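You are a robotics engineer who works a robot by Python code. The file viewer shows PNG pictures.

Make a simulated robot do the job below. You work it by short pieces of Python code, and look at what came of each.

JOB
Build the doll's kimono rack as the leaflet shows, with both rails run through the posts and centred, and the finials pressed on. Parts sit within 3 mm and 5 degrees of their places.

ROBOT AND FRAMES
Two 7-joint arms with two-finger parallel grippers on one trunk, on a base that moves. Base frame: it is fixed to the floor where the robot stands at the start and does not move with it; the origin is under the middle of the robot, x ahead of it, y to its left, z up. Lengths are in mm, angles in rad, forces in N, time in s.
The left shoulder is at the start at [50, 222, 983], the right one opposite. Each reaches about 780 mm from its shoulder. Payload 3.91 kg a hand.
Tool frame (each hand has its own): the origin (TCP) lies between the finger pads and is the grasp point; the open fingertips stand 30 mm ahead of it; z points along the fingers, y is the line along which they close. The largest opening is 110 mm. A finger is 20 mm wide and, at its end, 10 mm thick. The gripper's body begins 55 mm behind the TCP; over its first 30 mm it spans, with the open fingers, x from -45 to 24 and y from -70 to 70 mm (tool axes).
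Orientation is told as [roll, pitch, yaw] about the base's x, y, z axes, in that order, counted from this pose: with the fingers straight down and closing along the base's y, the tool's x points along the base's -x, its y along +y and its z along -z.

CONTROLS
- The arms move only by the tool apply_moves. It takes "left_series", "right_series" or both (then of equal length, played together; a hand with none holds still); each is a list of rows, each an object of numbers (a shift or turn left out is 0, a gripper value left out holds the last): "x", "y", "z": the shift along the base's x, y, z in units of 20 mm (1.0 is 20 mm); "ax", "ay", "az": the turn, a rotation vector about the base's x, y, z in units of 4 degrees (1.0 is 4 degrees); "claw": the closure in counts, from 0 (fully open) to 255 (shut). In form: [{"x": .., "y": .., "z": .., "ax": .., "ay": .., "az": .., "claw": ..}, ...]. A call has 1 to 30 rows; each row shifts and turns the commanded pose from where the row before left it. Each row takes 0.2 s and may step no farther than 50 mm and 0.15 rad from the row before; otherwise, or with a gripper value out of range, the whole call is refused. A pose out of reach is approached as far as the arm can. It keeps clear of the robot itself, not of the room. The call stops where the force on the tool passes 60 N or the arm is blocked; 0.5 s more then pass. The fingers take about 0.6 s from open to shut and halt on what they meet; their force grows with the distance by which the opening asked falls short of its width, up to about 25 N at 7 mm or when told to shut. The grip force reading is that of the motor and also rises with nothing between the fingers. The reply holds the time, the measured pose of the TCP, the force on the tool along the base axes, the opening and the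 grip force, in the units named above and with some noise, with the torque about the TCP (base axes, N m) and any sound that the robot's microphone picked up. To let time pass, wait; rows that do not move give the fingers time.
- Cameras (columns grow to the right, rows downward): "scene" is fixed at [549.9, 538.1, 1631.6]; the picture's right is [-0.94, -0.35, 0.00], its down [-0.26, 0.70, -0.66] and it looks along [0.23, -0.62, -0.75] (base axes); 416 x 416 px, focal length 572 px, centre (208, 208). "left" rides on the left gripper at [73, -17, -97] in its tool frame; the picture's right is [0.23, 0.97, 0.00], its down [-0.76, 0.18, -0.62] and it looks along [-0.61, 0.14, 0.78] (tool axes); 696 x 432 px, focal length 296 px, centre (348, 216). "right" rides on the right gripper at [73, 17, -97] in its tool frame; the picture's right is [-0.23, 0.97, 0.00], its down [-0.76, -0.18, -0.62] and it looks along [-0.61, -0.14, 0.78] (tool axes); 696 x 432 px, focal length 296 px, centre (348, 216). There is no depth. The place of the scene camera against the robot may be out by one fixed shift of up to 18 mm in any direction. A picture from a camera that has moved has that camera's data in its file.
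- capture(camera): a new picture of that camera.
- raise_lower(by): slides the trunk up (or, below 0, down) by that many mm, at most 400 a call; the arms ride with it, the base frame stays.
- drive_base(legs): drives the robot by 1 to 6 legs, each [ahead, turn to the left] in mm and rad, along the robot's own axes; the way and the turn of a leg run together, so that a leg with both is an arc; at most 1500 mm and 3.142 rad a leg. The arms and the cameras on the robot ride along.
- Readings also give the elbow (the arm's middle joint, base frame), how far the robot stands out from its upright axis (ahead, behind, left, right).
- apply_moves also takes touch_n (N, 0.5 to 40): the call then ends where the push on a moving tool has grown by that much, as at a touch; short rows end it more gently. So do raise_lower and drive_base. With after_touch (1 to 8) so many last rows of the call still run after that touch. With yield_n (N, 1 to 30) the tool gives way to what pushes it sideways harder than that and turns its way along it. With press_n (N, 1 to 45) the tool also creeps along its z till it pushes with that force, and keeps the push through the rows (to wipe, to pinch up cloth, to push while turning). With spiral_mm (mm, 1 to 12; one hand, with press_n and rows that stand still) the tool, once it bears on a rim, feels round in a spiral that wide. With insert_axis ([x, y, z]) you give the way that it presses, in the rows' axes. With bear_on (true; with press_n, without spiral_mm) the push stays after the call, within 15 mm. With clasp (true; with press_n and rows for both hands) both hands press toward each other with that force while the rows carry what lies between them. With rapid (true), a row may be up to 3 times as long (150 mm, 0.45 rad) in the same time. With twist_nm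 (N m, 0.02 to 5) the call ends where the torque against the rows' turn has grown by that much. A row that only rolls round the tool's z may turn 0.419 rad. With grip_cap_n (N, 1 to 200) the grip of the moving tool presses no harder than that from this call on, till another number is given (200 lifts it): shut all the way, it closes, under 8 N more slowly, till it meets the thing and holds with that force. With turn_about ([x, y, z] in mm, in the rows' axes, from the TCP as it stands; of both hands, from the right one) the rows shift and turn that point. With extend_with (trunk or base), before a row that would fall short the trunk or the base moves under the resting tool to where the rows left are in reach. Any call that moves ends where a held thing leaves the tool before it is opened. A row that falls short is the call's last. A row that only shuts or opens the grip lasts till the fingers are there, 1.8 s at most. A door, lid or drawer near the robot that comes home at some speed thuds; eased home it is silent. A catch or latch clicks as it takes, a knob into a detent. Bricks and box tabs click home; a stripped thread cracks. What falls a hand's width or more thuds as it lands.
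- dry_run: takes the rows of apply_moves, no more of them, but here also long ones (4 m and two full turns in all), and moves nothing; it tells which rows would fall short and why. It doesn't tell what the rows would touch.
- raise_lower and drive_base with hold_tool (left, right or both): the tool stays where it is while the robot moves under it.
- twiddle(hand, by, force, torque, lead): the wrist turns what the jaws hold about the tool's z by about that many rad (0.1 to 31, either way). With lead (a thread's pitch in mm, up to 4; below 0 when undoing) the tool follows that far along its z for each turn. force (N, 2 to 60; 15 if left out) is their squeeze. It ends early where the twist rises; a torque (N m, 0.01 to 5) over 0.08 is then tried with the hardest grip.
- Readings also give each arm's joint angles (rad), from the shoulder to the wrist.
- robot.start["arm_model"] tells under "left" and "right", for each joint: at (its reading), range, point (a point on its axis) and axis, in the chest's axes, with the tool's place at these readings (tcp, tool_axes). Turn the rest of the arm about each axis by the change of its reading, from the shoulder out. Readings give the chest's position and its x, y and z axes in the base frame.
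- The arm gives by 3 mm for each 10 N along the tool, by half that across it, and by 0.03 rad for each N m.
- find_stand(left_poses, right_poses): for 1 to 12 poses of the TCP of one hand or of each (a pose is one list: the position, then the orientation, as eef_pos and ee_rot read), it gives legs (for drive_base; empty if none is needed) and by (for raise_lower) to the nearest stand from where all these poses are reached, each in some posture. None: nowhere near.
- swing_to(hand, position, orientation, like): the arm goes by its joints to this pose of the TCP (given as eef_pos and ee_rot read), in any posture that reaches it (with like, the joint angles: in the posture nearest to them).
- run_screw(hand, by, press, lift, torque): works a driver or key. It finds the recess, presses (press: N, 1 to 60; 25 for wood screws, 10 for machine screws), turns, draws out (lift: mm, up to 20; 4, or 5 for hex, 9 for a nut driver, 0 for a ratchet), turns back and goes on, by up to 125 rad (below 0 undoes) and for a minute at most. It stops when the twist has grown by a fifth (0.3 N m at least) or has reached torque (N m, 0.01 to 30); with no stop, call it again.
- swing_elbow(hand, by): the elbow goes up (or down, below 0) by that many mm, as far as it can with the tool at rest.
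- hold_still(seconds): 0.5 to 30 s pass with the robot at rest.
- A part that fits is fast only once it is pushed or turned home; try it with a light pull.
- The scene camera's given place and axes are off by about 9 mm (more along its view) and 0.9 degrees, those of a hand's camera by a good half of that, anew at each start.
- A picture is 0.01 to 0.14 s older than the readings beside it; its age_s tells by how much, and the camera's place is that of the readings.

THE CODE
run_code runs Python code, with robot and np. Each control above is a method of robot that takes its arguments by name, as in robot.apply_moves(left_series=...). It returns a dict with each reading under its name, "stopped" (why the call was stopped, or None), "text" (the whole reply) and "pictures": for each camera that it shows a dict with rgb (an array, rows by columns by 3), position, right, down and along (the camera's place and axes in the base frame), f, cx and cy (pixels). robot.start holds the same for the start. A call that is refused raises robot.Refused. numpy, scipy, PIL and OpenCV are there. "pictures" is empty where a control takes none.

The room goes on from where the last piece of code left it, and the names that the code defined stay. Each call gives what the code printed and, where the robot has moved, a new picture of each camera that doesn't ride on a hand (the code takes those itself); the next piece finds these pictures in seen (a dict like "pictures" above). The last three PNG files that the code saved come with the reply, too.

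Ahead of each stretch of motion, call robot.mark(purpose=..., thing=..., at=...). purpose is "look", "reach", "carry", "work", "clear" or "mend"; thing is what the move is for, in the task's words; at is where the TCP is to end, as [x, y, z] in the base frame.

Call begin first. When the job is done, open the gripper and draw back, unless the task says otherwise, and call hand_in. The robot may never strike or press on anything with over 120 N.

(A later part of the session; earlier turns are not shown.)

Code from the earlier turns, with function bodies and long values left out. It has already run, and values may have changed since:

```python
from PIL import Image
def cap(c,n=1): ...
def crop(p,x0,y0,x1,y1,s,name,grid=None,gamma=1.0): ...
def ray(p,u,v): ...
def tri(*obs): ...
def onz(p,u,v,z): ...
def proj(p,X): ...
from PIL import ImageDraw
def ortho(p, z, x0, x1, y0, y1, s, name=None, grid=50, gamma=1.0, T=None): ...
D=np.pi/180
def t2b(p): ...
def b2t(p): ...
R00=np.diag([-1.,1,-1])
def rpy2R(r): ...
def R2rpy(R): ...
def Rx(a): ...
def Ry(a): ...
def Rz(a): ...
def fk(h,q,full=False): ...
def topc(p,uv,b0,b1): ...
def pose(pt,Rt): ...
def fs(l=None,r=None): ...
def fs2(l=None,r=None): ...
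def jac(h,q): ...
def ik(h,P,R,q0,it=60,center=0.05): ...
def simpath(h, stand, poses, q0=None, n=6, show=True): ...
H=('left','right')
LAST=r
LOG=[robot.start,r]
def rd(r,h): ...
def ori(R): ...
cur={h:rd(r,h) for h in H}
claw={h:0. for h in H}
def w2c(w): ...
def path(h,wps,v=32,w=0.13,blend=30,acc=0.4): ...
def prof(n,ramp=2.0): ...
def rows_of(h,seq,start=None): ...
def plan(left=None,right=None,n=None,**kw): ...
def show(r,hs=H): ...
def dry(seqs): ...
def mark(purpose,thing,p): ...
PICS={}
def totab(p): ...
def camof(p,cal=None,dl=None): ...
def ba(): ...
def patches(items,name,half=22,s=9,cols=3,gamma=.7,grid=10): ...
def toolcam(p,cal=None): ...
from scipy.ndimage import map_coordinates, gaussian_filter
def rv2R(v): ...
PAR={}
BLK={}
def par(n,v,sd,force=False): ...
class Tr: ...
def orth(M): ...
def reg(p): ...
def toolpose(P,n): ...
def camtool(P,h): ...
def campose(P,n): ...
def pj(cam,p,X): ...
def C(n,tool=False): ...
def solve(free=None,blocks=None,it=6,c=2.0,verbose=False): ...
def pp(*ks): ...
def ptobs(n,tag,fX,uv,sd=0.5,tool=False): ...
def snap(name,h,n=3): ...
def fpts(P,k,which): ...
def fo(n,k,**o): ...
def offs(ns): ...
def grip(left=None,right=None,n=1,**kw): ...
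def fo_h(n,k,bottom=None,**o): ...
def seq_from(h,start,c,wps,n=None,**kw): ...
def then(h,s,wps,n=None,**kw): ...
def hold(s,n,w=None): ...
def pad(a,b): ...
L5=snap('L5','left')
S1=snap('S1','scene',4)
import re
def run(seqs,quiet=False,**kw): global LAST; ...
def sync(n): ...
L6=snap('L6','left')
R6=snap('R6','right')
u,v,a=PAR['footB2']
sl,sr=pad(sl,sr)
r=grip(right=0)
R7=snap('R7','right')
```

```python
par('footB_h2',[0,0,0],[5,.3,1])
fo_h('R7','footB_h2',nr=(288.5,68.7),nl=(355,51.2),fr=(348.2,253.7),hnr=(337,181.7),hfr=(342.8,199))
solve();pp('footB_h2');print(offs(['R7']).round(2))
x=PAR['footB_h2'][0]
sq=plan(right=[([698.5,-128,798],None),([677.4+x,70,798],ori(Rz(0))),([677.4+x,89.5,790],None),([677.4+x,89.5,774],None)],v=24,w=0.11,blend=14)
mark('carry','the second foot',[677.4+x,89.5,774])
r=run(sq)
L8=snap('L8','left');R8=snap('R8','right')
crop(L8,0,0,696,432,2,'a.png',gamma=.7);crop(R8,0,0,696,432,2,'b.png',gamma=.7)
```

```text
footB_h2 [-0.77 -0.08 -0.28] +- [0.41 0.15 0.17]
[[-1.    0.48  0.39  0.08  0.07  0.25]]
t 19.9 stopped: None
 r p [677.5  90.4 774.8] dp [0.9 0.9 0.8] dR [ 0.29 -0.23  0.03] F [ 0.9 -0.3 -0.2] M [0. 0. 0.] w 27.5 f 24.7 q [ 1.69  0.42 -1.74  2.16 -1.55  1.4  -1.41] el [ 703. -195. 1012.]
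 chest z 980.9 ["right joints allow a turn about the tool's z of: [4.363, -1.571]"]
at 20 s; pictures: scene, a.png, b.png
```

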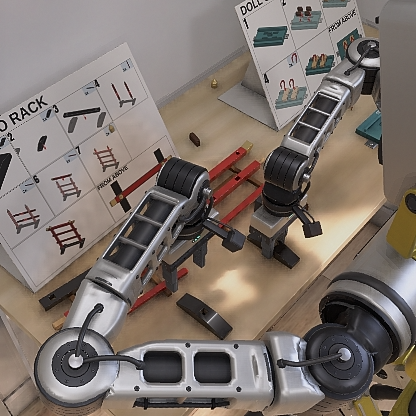

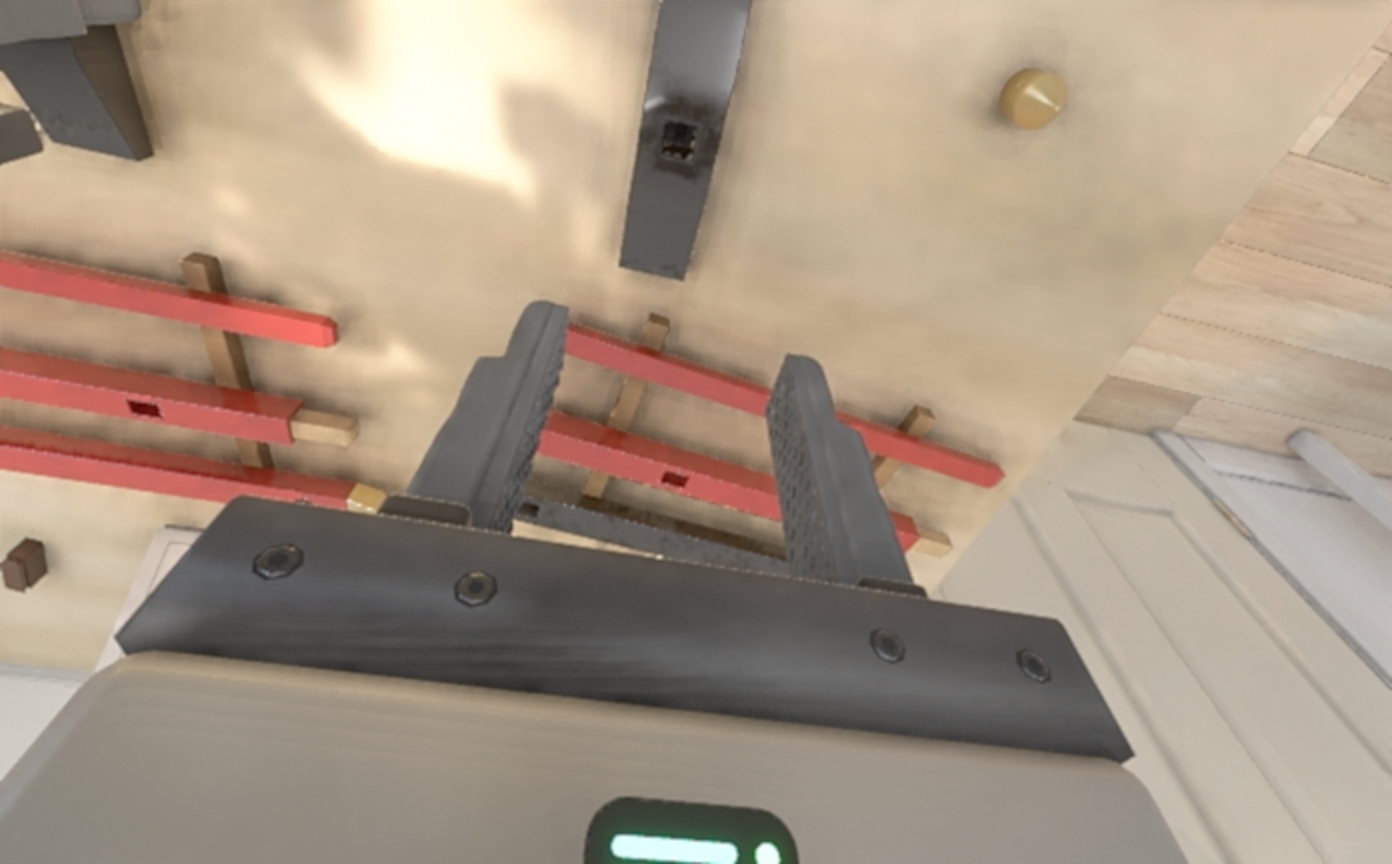

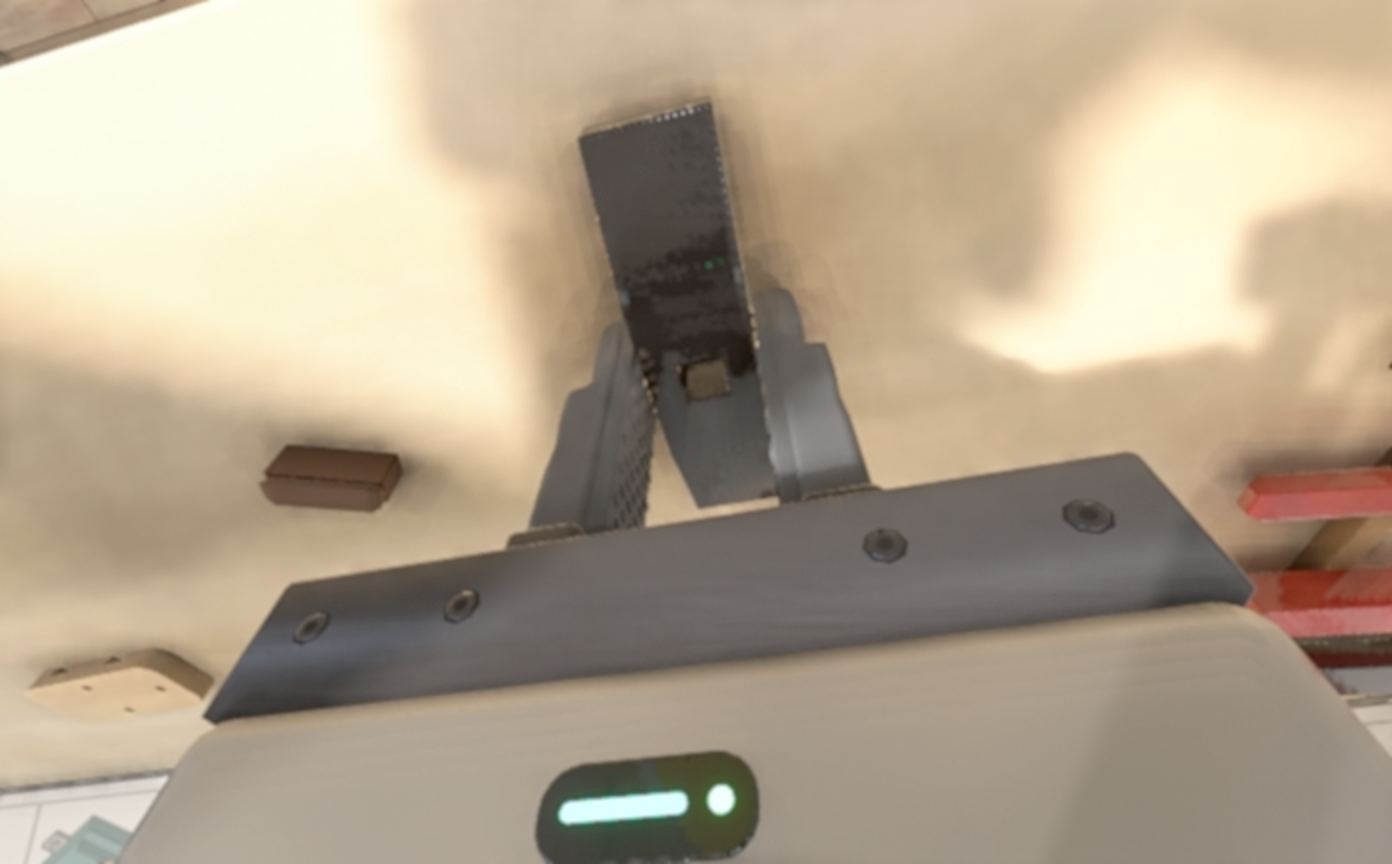

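```python
def held_foot(P,n,k,which):
    o_,R=toolpose(P,n);x,y,a=P[k];L,W,zt,ze,hh=P['foot'];z7=toolpose(P,'R7')[0][2]
    q=fpts({'foot':P['foot'],'k':[0,0,a]},'k',which);q=q-[0,0,z7]
    return o_+(q@R00.T+[x,y,0])@R.T
b=proj(C('L8'),held_foot(PAR,'R8','footB_h2',['fl','fr']));a=proj(C('L8'),fpts(PAR,'footA2',['fl','fr','hnr','hnl','hfr','hfl']));print(a,b)
c=proj(C('R8'),held_foot(PAR,'R8','footB_h2',['nl','nr','fr']));print(c)
patches([(L8,*b[0],b),(L8,*b[1],b),(L8,*a[:2].mean(0),a),(L8,*a[2:].mean(0),a),(R8,*c[0],c),(R8,*c[1],c),(L8,72,204,[proj(C('L8'),PAR['P2a'])]),(L8,337,239,[proj(C('L8'),PAR['P1b'])]),(L8,520,50,[proj(C('L8'),PAR['f1'])])],'a.png',half=22,s=9,gamma=.6)
print(offs(['L8','R8']).round(2))
```

```text
[[340.274 140.54 ]
 [307.739 133.422]
 [331.645  60.217]
 [346.926  64.168]
 [328.648  76.631]
 [343.477  80.336]] [[71.091 83.18 ]
 [28.263 73.436]]
[[354.906  51.363]
 [288.278  68.333]
 [348.212 253.527]]
[[-0.92 -0.08 -0.5   0.06  0.02  0.  ]
 [ 0.15  0.61  0.68  0.28 -0.18  0.09]]
at 20 s; pictures: a.png
```

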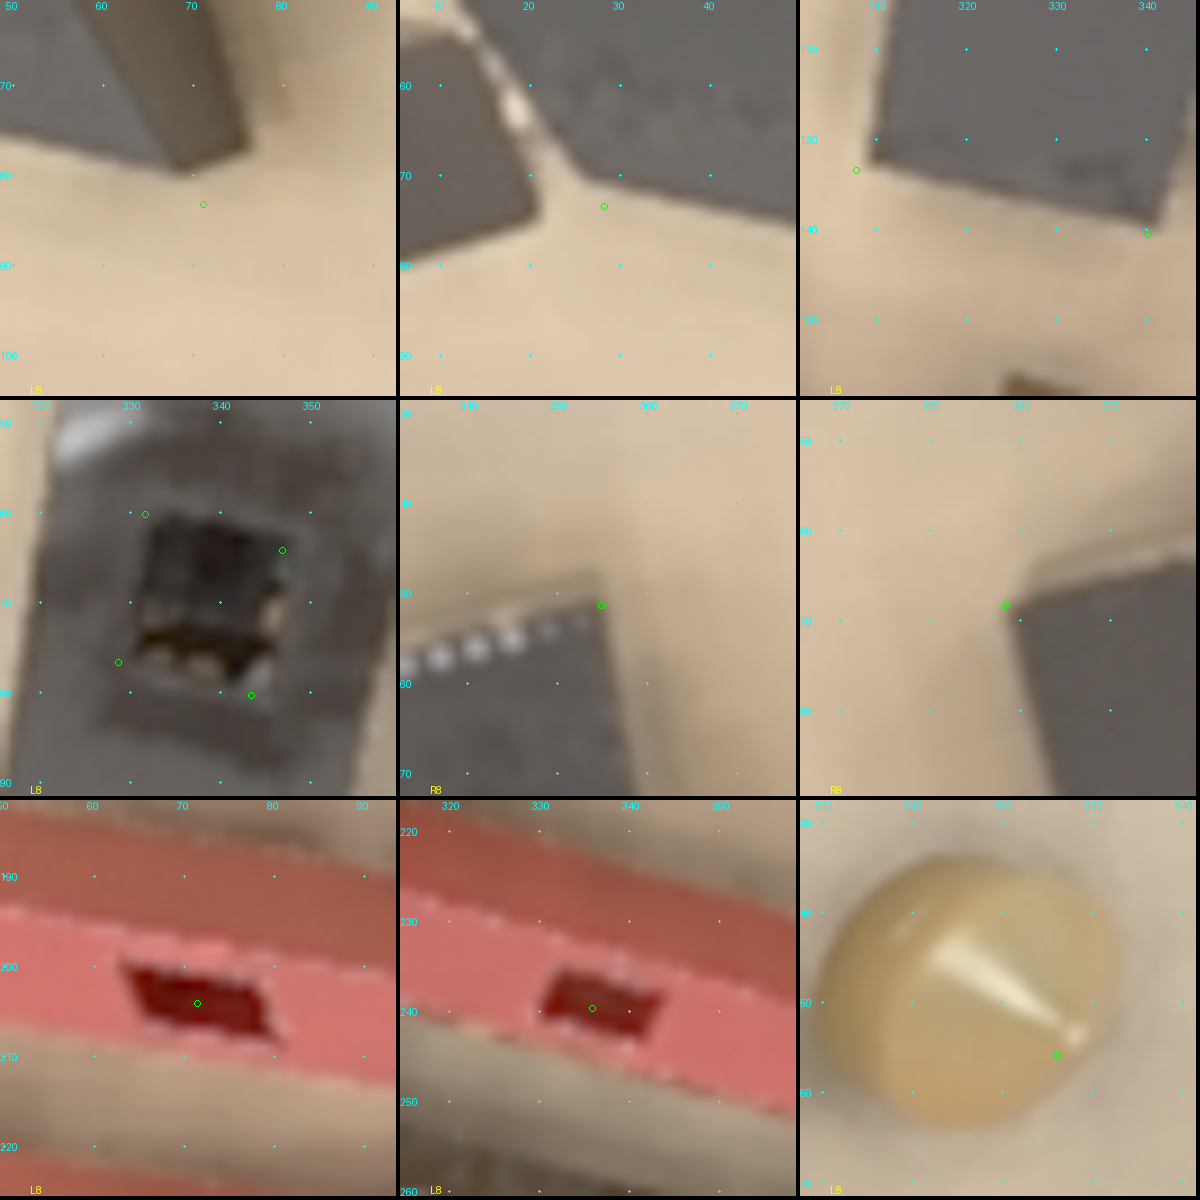

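```python
fo('L8','footA2',fl=(341.6,139.8),fr=(308.7,132.7),c=(339,69.7))
ptobs('L8','fB',lambda P:held_foot(P,'R8','footB_h2',['fl','fr']),[(68.8,80.2),(26,70.3)])
for k,uv in dict(P2a=(71.8,203.9),P1b=(336.8,239.3),f1=(528.2,53.5)).items(): ptobs('L8',k,lambda P,k=k:P[k],uv)
solve();pp('footA2','d_L8','d_R8','d_L6','c_left','c_right','P2a')
for k in BLK:
    if k.startswith('L8'): print(k,np.ravel(BLK[k](PAR)).round(1))
print(held_foot(PAR,'R8','footB_h2',['c','fl','fr','nl']).round(2))
print(offs(['L8','R8']).round(2))
```

```text
footA2 [677.23 289.85   0.39] +- [0.45 0.3  0.15]
d_L8 [ 0.7  -0.33 -0.19 -0.   -0.02 -0.  ] +- [0.28 0.27 0.32 0.05 0.05 0.04]
d_R8 [-0.55 -0.34  0.02 -0.    0.   -0.  ] +- [0.35 0.4  0.4  0.05 0.05 0.05]
d_L6 [ 0.16  0.32  0.02  0.   -0.    0.  ] +- [0.31 0.3  0.33 0.05 0.05 0.05]
c_left [ 9.62  2.88 -7.62 -0.23 -0.13 -0.46] +- [0.4  0.21 0.5  0.06 0.09 0.06]
c_right [ 3.21 -0.66 -8.99  0.24 -0.33 -0.06] +- [0.4  0.22 0.5  0.06 0.09 0.07]
P2a [839.64  81.16 765.11] +- [0.58 0.45 0.83]
L8:footA2 [-0.5  0.   0.2  0.  -0.2 -0.4]
L8:fB [ 0.5  0.4 -0.1  0.4]
L8:P2a [-0.2 -0.6]
L8:P1b [-0.3 -0.1]
L8:f1 [-0.3  0.7]
[[676.59  89.78 763.09]
 [731.27 103.25 752.04]
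 [731.15  75.95 751.91]
 [622.1  103.72 751.7 ]]
[[-0.22 -0.41 -0.69  0.06  0.   -0.  ]
 [-0.41  0.28  0.69  0.27 -0.18  0.09]]
at 20 s; pictures: none, as the robot has not moved
```

```python
p,R=cur['right']
sr=plan(right=[(p+[0.5,0,-5.0],Ry(0.1)@Rx(-0.2)@R)],n=2)['right'];sr=hold(sr,1);sr=hold(sr,2,46)
mark('carry','the second foot',sr[-1][0])
r=run(dict(right=sr))
R9=snap('R9','right')
st=(373,130,981,0)
simpath('left',st,[('bar',(880,313,775),Rz(82)),('barplace',(677,152,790),Rz(90)),('up',(740,230,880),Rz(150)),('up',(800,330,860),Rx(15)@Rz(215)),('post1',(838,385,775),Rz(-8)@Rx(35)@Rz(-90)),('lift',(800,380,880),Rx(0)@Rz(-90)),('ins',(677,305,860),Rx(-55)@Rz(-90)),('ins',(677,305,830),Rx(-55)@Rz(-90)),
  ('back',(690,420,860),Rx(-55)@Rz(-170)),('back',(740,470,840),Rx(-55)@Rz(130)),('rail',(796,465,768),Rz(-8)@Rx(-50)@Rz(90)),('railins',(677,530,840),Rx(-50)@Rz(90)),('railins',(677,335,840),Rx(-50)@Rz(90))],q0=LAST['left_joint angles'])
simpath('right',st,[('post2',(840,70,775),Rx(35)@Rz(-90)),('roll',(800,60,880),Rx(45)@Rz(-180)),('ins',(677,75,860),Rx(55)@Rz(90)),('ins',(677,75,830),Rx(55)@Rz(90)),('back',(700,-40,860),Rx(55)@Rz(-180)),('rail',(786,-65,768),Rx(50)@Rz(-90)),('railins',(677,-150,920),Rx(50)@Rz(-90)),('railins',(677,45,920),Rx(50)@Rz(-90))],q0=LAST['right_joint angles']);
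```

```text
t 21.2 stopped: None
 r p [676.7  89.6 770.5] dp [-0.5  0.1  1.5] dR [-0.03 -0.16 -0.03] F [ 0.2 -0.7  0.9] M [ 0.07 -0.02 -0.09] w 46.0 f 0.1 q [ 1.68  0.41 -1.75  2.16 -1.56  1.41 -1.4 ] el [ 705. -192. 1005.]
 chest z 980.9 ["right joints allow a turn about the tool's z of: [4.363, -1.571]"]
l bar          err   0.0 0.000 way   0.0 q [ 1.64  0.64 -1.72  1.48 -1.51  1.46 -0.87] marg 0.54 elbow [674. 513. 995.]
l barplace     err   0.0 0.000 way   0.0 q [ 1.78  0.34 -1.76  2.11 -1.46  1.37  0.17] marg 0.40 elbow [ 705.  434. 1036.]
l up           err   0.0 0.000 way   0.0 q [ 1.99  0.61 -1.73  2.   -1.23  1.51  0.82] marg 0.50 elbow [ 658.  507. 1082.]
l up           err   0.0 0.000 way   0.0 q [ 2.01  0.67 -1.92  1.83 -1.38  1.66  1.69] marg 0.35 elbow [ 647.  523. 1079.]
l post1        err   0.0 0.000 way   0.0 q [ 1.78  0.6  -2.01  1.73 -1.8   1.73  2.53] marg 0.28 elbow [ 675.  506. 1025.]
l lift         err   0.0 0.000 way   0.0 q [ 1.98  0.96 -1.8   1.83 -1.32  1.62  2.43] marg 0.39 elbow [ 597.  584. 1052.]
l ins          err   0.0 0.000 way   0.0 q [ 1.29  1.52 -1.33  2.3  -0.8   0.94  2.07] marg 0.22 elbow [458. 648. 976.]
l ins          err   0.0 0.000 way   0.0 q [ 1.03  1.51 -1.18  2.29 -0.85  0.89  2.  ] marg 0.23 elbow [459. 648. 968.]
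l back         err   0.0 0.000 way   0.0 q [ 0.91  1.7  -1.01  2.01 -0.58  1.23  0.27] marg 0.51 elbow [ 413.  650. 1002.]
l back         err   0.0 0.000 way   0.0 q [ 0.87  1.53 -0.95  1.68 -0.65  1.41 -0.85] marg 0.60 elbow [453. 649. 971.]
l rail         err   0.0 0.000 way   0.0 q [ 1.06  1.22 -1.19  1.37 -0.84  1.5  -1.68] marg 0.51 elbow [531. 626. 930.]
l railins      err   0.0 0.000 way   0.0 q [ 0.85  1.78 -1.05  1.72 -0.58  1.46 -1.75] marg 0.54 elbow [ 395.  647. 1019.]
l railins      err   0.0 0.000 way   0.0 q [ 0.76  1.57 -0.84  2.26 -0.86  1.02 -1.12] marg 0.25 elbow [444. 650. 979.]
r post2        err   0.0 0.000 way   0.0 q [ 1.34  0.68 -1.43  1.67 -1.37  1.09 -0.69] marg 0.85 elbow [ 660. -265.  929.]
r roll         err   0.0 0.000 way   0.0 q [ 1.46  0.85 -1.32  1.88 -1.15  1.09  0.94] marg 0.64 elbow [ 633. -304.  963.]
r ins          err   0.0 0.000 way   0.0 q [ 1.6   1.11 -1.65  2.38 -1.18  0.63  2.62] marg 0.13 elbow [ 574. -350.  984.]
r ins          err   0.0 0.000 way   0.0 q [ 1.52  1.1  -1.69  2.37 -1.26  0.58  2.58] marg 0.14 elbow [ 575. -349.  971.]
r back         err   0.0 0.000 way   0.0 q [ 1.1   1.42 -1.12  2.22 -0.85  0.98  0.54] marg 0.29 elbow [ 481. -384.  961.]
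r rail         err   0.0 0.000 way   0.0 q [ 0.92  1.15 -1.07  1.81 -1.05  1.1  -1.19] marg 0.70 elbow [ 538. -357.  906.]
r railins      err   0.0 0.000 way   0.0 q [ 0.97  1.72 -0.81  2.08 -0.6   1.34 -1.23] marg 0.43 elbow [ 406. -389. 1010.]
r railins      err   0.0 0.000 way   0.0 q [ 1.24  1.1  -0.94  2.36 -1.15  1.08 -0.36] marg 0.16 elbow [ 569. -350.  944.]
at 21 s; pictures: scene
```

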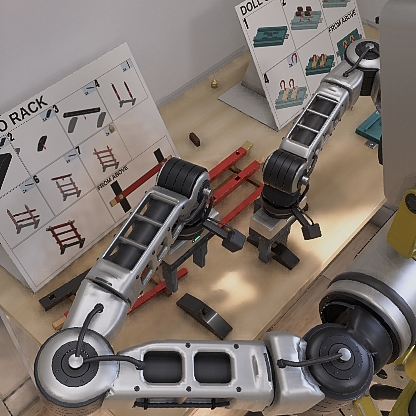

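```python
sync('R9');sync('L8')
sl=plan(left=[([880,313,830],ori(Rz(82)),48)])['left']
sr=plan(right=[([680,88,815],None,46),([832,30,835],ori(Rx(35)@Rz(-90)),44)],blend=25)['right']
sl,sr=pad(sl,sr);sq=dict(left=sl,right=sr);dry(sq)
mark('reach','the base bar',[880,313,830])
r=run(sq)
L10=snap('L10','left');R10=snap('R10','right')
crop(L10,0,0,696,432,2,'a.png',gamma=.7);crop(R10,0,0,696,432,2,'b.png',gamma=.7);crop(R9,260,30,440,270,4.5,'c.png',gamma=.6,grid=10)
```

```text
17 rows; dry: every row is in reach
t 24.9 stopped: None
 l p [880.1 314.1 829.7] dp [ 0.1  1.1 -0.3] dR [ 0.3  -0.33 -0.21] F [0.7 0.1 0. ] M [0.05 0.01 0.02] w 48.6 f 0.0 q [ 1.69  0.64 -1.65  1.48 -1.48  1.57 -0.87] el [ 676.  513. 1016.]
 r p [831.6  30.7 834.3] dp [-0.4  0.7 -0.7] dR [-0.05 -0.    0.07] F [ 0.5  0.2 -0.3] M [0.04 0.01 0.  ] w 44.3 f 0.2 q [ 1.56  0.82 -1.56  1.74 -1.18  1.1  -0.75] el [ 640. -296.  983.]
 chest z 988.7 ["left joints allow a turn about the tool's z of: [2.094, -3.84]", "right joints allow a turn about the tool's z of: [4.363, -2.269]"]
at 25 s; pictures: scene, a.png, b.png, c.png
```

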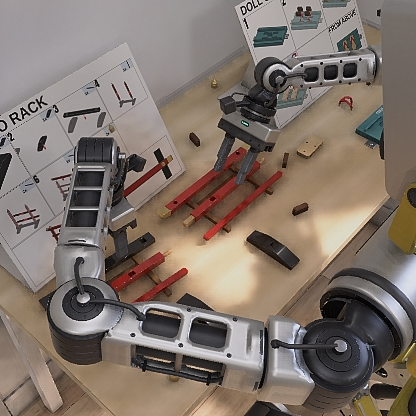

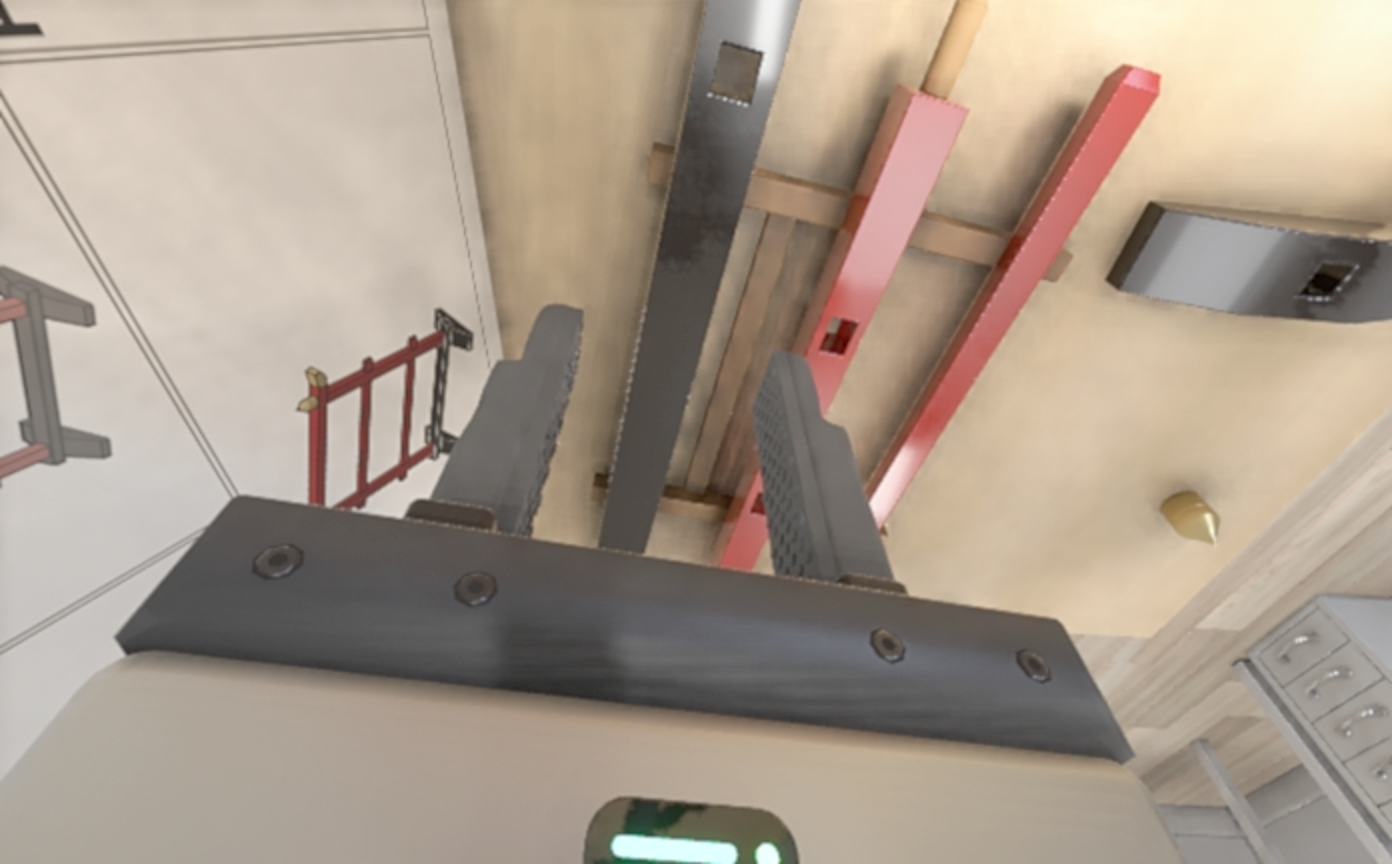

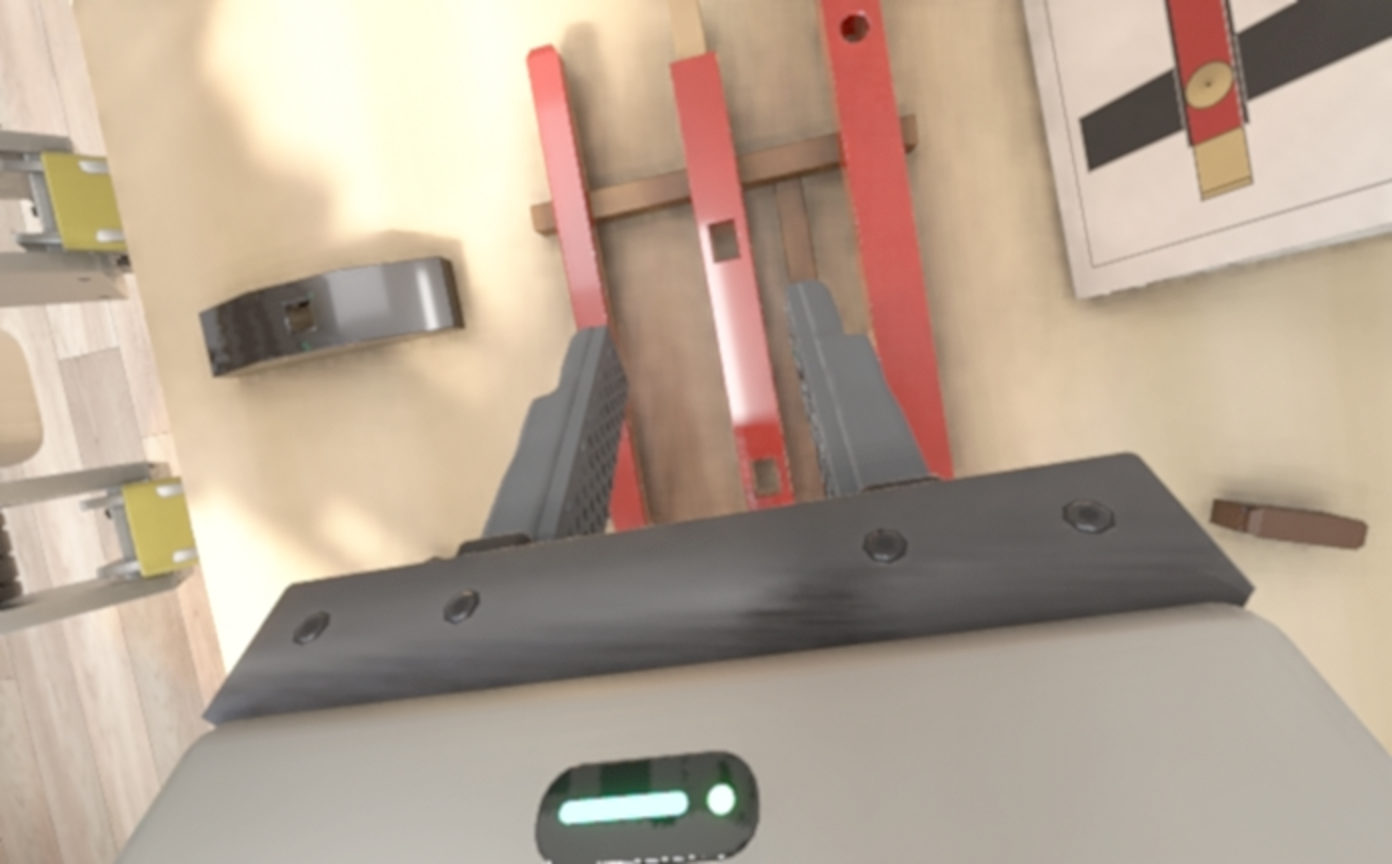

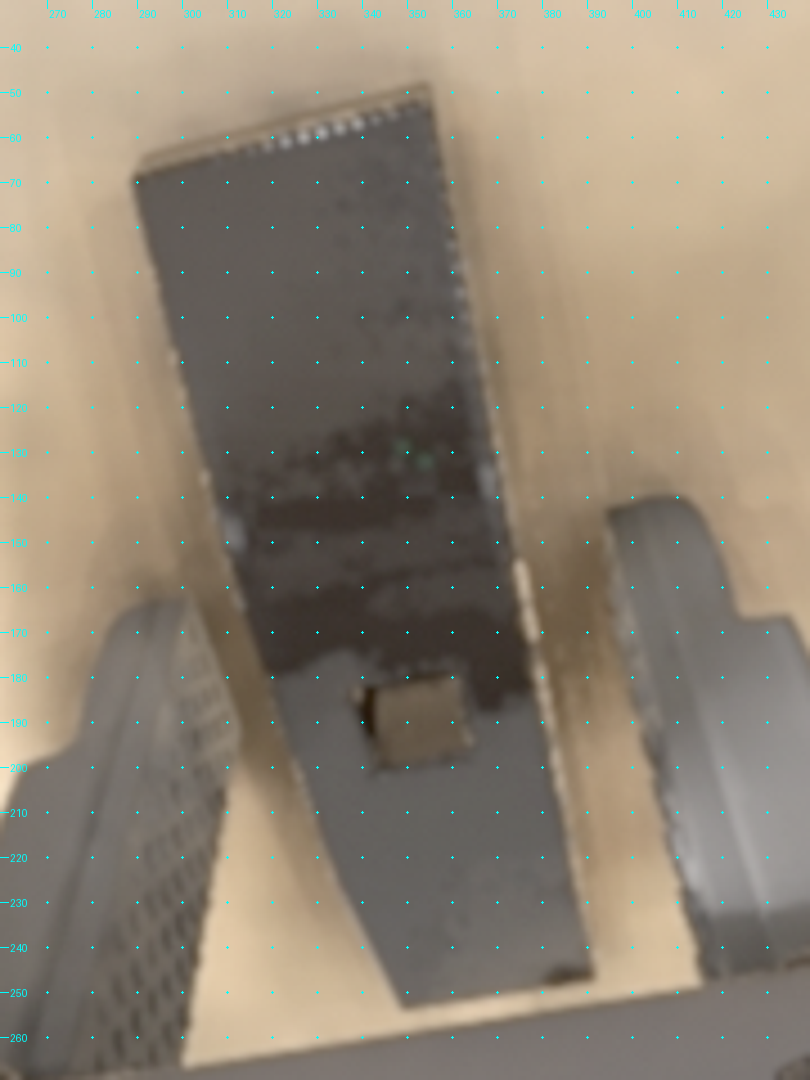

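```python
lib2=r'''
def box_e(x0,x1,a,b,ends=(0,1)):
    E=[[[x0,sy*a,sz*b],[x1,sy*a,sz*b]] for sy in(-1,1) for sz in(-1,1)]
    for i in ends:
        x=(x0,x1)[i];E+=[[[x,-a,s*b],[x,a,s*b]] for s in(-1,1)]+[[[x,s*a,-b],[x,s*a,b]] for s in(-1,1)]
    return E
def rect_e(x,hx,hy,z): return [[[x-hx,s*hy,z],[x+hx,s*hy,z]] for s in(-1,1)]+[[[x+s*hx,-hy,z],[x+s*hx,hy,z]] for s in(-1,1)]
def circ_e(x,r_,z,n=12):
    t=np.arange(n+1)*2*np.pi/n;r_=r_*1.017;q=np.stack([x+r_*np.cos(t),r_*np.sin(t),np.full(n+1,z)],1);return [[q[i],q[i+1]] for i in range(n)]
def m_post(P):
    L,a,b,m1,m2,ms,my,tl,th,tz=P['post']
    E=box_e(0,L,a,b)+sum([rect_e(m,ms,my,s*b) for m in(m1,m2) for s in(-1,1)],[])+box_e(-tl+2,0,th,tz,ends=())
    return np.array(E,float),[([0,-a,-b],[L,a,b]),([-tl,-th,-tz],[0,th,tz]),([L,-3.5,-3.5],[L+24,3.5,3.5])]
def m_base(P):
    L,a,b,hx,hh=P['base']
    return np.array(box_e(-L,L,a,b)+sum([rect_e(s*hx,hh,hh,b) for s in(-1,1)],[]),float),[([-L,-a,-b],[L,a,b])]
def m_rail(P):
    L,a,b,cl,ci=P['rail'];E=box_e(-L+cl,L-cl,a,b,ends=())
    for s in(-1,1):
        x=s*L;E+=[[[x,-a+ci,t*(b-ci)],[x,a-ci,t*(b-ci)]] for t in(-1,1)]+[[[x,t*(a-ci),-b+ci],[x,t*(a-ci),b-ci]] for t in(-1,1)]
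    return np.array(E,float),[([-L+cl,-a,-b],[L-cl,a,b]),([-L,-a+ci,-b+ci],[L,a-ci,b-ci])]
def m_top(P):
    L,a,b,hx,hr=P['top']
    return np.array(box_e(-L,L,a,b)+circ_e(-hx,hr,b)+circ_e(hx,hr,b),float),[([-L-24,-a,-b],[L+24,a,b])]
def m_foot(P):
    L,W,zt,ze,hh=P['foot'];e=ze-zt;f=P['footf'][0];E=[]
    for s in(-1,1):
        E+=[[[-f,s*W,0],[f,s*W,0]],[[f,s*W,0],[L,s*W,e]],[[-f,s*W,0],[-L,s*W,e]],[[s*L,-W,e],[s*L,W,e]]]
    return np.array(E+rect_e(0,hh,hh,0),float),[([-f,-W,-20],[f,W,0]),([-L,-W,-20],[L,W,e]),([-(f+L)/2,-W,-20],[(f+L)/2,W,e/2])]
R0S={}
def free(k,p,R,sd=[10,10,10,3,3,3]):
    par(k,np.r_[p,0,0,0],sd,force=True);R0S[k]=R
    return lambda P,n:(P[k][:3],rv2R(P[k][3:])@R0S[k])
def footpose(k): return lambda P,n:(np.array([P[k][0],P[k][1],P['foot'][2]]),Rz(P[k][2]))
def held(k,h,p,R,sd=[3,.4,3,.5,2,.5]):
    f=free(k,p,R,sd)
    def g(P,n):
        m=n if PICS[n]['h']==h else PICS[n]['with'][h]
        o,Rt=toolpose(P,m);q,Rq=f(P,n);return o+Rt@q,Rt@Rq
    return g
def hand_boxes(w):
    return [([-45,-71,-125],[24,71,-54]),([-11,w/2-.5,-55],[11.5,w/2+12,31]),([-11,-w/2-12,-55],[11.5,-w/2+.5,31]),([-11,w/2,-55],[12,w/2+18,12]),([-11,-w/2-18,-55],[12,-w/2,12]),([-45,-45,-230],[40,45,-125])]
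def blocked(o,Xs,pose,boxes,shr=0.2):
    p,R=pose;ol=(o-p)@R;d=(Xs-p)@R-ol;out=np.zeros(len(Xs),bool)
    d=np.where(np.abs(d)<1e-9,1e-9,d)
    for lo,hi in boxes:
        t1=(np.array(lo)+shr-ol)/d;t2=(np.array(hi)-shr-ol)/d
        a=np.minimum(t1,t2).max(1);b=np.maximum(t1,t2).min(1);out|=(a<b)&(a<1)&(b>0)
    return out
def samples(n,name,step=3.,minlen=3):
    p=PICS[n];W=p['world'];cam=campose(PAR,n);m,pf=W[name];E,_=m(PAR);o,R=pf(PAR,n);Ew=E@R.T+o;I=[];T=[]
    for i,(A,B) in enumerate(Ew):
        ts=np.linspace(0,1,200);X_=A+ts[:,None]*(B-A);z=(X_-cam[0])@cam[1][:,2];ok=z>20
        if ok.sum()<2: continue
        ts=ts[ok];uv=pj(cam,p,X_[ok]);cs=np.r_[0,np.cumsum(np.linalg.norm(np.diff(uv,axis=0),axis=1))]
        if cs[-1]<minlen*0.5: continue
        mg=min(2.5,cs[-1]/2);k=max(1,int((cs[-1]-2*mg)/step)+1)
        tt=np.interp(np.linspace(mg,cs[-1]-mg,k) if k>1 else [cs[-1]/2],cs,ts);I+=[i]*len(tt);T+=list(tt)
    I=np.array(I,int);T=np.array(T)
    if not len(I): return I,T,None,None
    Xs=Ew[I,0]+T[:,None]*(Ew[I,1]-Ew[I,0]);uv=pj(cam,p,Xs);hh,ww=p['rgb'].shape[:2]
    ok=(uv[:,0]>4)&(uv[:,0]<ww-5)&(uv[:,1]>4)&(uv[:,1]<hh-5)
    for nm,(mm,ff) in W.items():
        try: ok&=~blocked(cam[0],Xs,ff(PAR,n),mm(PAR)[1],0.25 if nm==name else -0.8)
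        except KeyError: pass
    for hname,(hp,w) in p.get('hands',{}).items():
        ok&=~blocked(cam[0],Xs,toolpose(PAR,n) if hname==p['h'] else hp,hand_boxes(w),-0.3)
    dd=(Ew[I,1]-Ew[I,0]);dd/=np.linalg.norm(dd,axis=1)[:,None];t2=pj(cam,p,Xs+.2*dd)-uv;t2/=np.linalg.norm(t2,axis=1)[:,None]+1e-12
    return I[ok],T[ok],uv[ok],t2[ok]
EDG={}
def edges(n,name,rng=3.,thr=5,sd=0.8,sel=None,step=3.):
    p=PICS[n];I,T,uv,tg=samples(n,name,step);key=n+':e:'+name;BLK.pop(key,None);EDG.pop(key,None)
    if len(I)==0: return 0
    if sel is not None:
        k=np.array([bool(sel(i,t,q)) for i,t,q in zip(I,T,uv)]);I,T,uv,tg=I[k],T[k],uv[k],tg[k]
        if len(I)==0: return 0
    if 'fl' not in p: p['fl']=p['rgb'].astype(np.float32)
    nr=np.stack([-tg[:,1],tg[:,0]],1);ss=np.arange(-rng-1,rng+1.01,.25)
    G=uv[:,None,None]+ss[None,:,None,None]*nr[:,None,None]+np.array([-1.5,-.75,0,.75,1.5])[None,None,:,None]*tg[:,None,None]
    pr=np.stack([map_coordinates(p['fl'][...,c],[G[...,1],G[...,0]],order=3,mode='nearest').mean(2) for c in range(3)],-1)
    g=np.linalg.norm(pr[:,6:]-pr[:,:-6],axis=2)/1.5;sc=ss[3:-3];j=(g*np.exp(-.5*(sc/(rng*1.0))**2)).argmax(1);ar=np.arange(len(j))
    for _ in range(3):
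        j=np.clip(j,1,g.shape[1]-2);j=j+np.stack([g[ar,j-1],g[ar,j],g[ar,j+1]],1).argmax(1)-1
    ok=(j>0)&(j<g.shape[1]-1);j=np.clip(j,1,g.shape[1]-2);a,b,c=g[ar,j-1],g[ar,j],g[ar,j+1];ok&=b>thr
    s=sc[j]+.25*np.clip(.5*(a-c)/(a-2*b+c-1e-9),-1,1);q=(uv+s[:,None]*nr)[ok];I,T,nr=I[ok],T[ok],nr[ok]
    if len(I)==0: return 0
    cnt=np.bincount(I)[I];sdv=sd*np.sqrt(np.maximum(1,cnt/6.))*np.clip(20/b[ok],1,2.5)
    m,pf=p['world'][name]
    def f(P):
        E,_=m(P);o,R=pf(P,n);Xs=(E[I,0]+T[:,None]*(E[I,1]-E[I,0]))@R.T+o
        return ((pj(campose(P,n),p,Xs)-q)*nr).sum(1)/sdv
    BLK[key]=f;EDG[key]=(q,sdv,I);return len(I)
def overlay(n,box,s,name=None,gamma=.7,objs=None,grid=20):
    p=PICS[n];x0,y0,x1,y1=box;crop(p,x0,y0,x1,y1,s,'_t.jpg',gamma=gamma,grid=grid);im=Image.open('_t.jpg');d=ImageDraw.Draw(im)
    for nm in (objs or p['world']):
        I,T,uv,tg=samples(n,nm,step=1.5)
        if len(I):
            for q in uv: X_=(q[0]+.5-x0)*s;Y=(q[1]+.5-y0)*s;d.rectangle([X_-.6,Y-.6,X_+.6,Y+.6],fill=(0,255,0))
    if name: im.save(name)
    return im
WORLD={}
def snap(name,h,n=3,other=None):
    p=totab(cap(h,n));p['h']=h;p['name']=name;p['world']=dict(WORLD);p['with']=dict(other or {})
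    p['hands']={k:(rd(LAST,k),LAST[k+'_gripper_width']) for k in H}
    if h!='scene': p['tcp']=rd(LAST,h);p['cmd']=cur[h];p['w']=LAST[h+'_gripper_width'];p['q']=LAST[h+'_joint angles'];p['chest']=LAST['chest position']
    PICS[name]=p;reg(p);return p
def snaps(k,scene=False,n=3):
    o={'left':'L%s'%k,'right':'R%s'%k}
    snap(o['left'],'left',n,o);snap(o['right'],'right',n,o)
    if scene: snap('S%s'%k,'scene',n+2,o)
'''
exec(lib2)
par('post',[210,9,9,60,140,6.3,5.3,25,5,5],[4,1,1,3,3,1,1,3,1,1]);par('base',[120,12,5,100,5.4],[4,2,2,1,1]);par('rail',[121,5,6,3,1.5],[4,1.5,1.5,1,1]);par('top',[118,9,7,100,4.3],[4,2,2,1,1]);par('footf',[18],4)
e1=PAR['P1b']-PAR['P1a'];a1=np.arctan2(e1[1],e1[0])/D;e2=PAR['P2b']-PAR['P2a'];a2=np.arctan2(e2[1],e2[0])/D;print(a1,a2)
FL=[10,10,10,.15,.15,3]
WORLD.update(
 post1=(m_post,free('post1',PAR['P1a']-Rz(a1)@[60,0,9],Rz(a1),FL)),
 post2=(m_post,free('post2',PAR['P2a']-Rz(a2)@[60,0,9],Rz(a2),FL)),
 base=(m_base,free('basep',PAR['Bb']-Rz(a1)@[100,0,5],Rz(a1),FL)),
 top=(m_top,free('topp',(PAR['Ta']+PAR['Tb'])/2-[0,0,7],Rz(a2),FL)),
 rail1=(m_rail,free('rail1',[780,361,754],Rz(a1),FL)),
 rail2=(m_rail,free('rail2',[786,41,754],Rz(a2),FL)))
for n,p in PICS.items():
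    p['world']=dict(WORLD)
    if p['h']!='scene': p['hands']={p['h']:(p['tcp'],p['w'])}
par('footB3',[677.1,89.8,0],5)
WORLD.update(footA=(m_foot,footpose('footA2')),footB=(m_foot,footpose('footB3')))
for n in('L10','R10'): PICS[n]['world']=dict(WORLD)
overlay('L10',(280,0,696,300),3.3,'a.png');overlay('R10',(80,0,500,280),3.3,'b.png');overlay('L1',(0,0,510,230),2.7,'c.png');
```

```text
-97.93553909027395 -90.3022635217826
at 25 s; pictures: a.png, b.png, c.png
```

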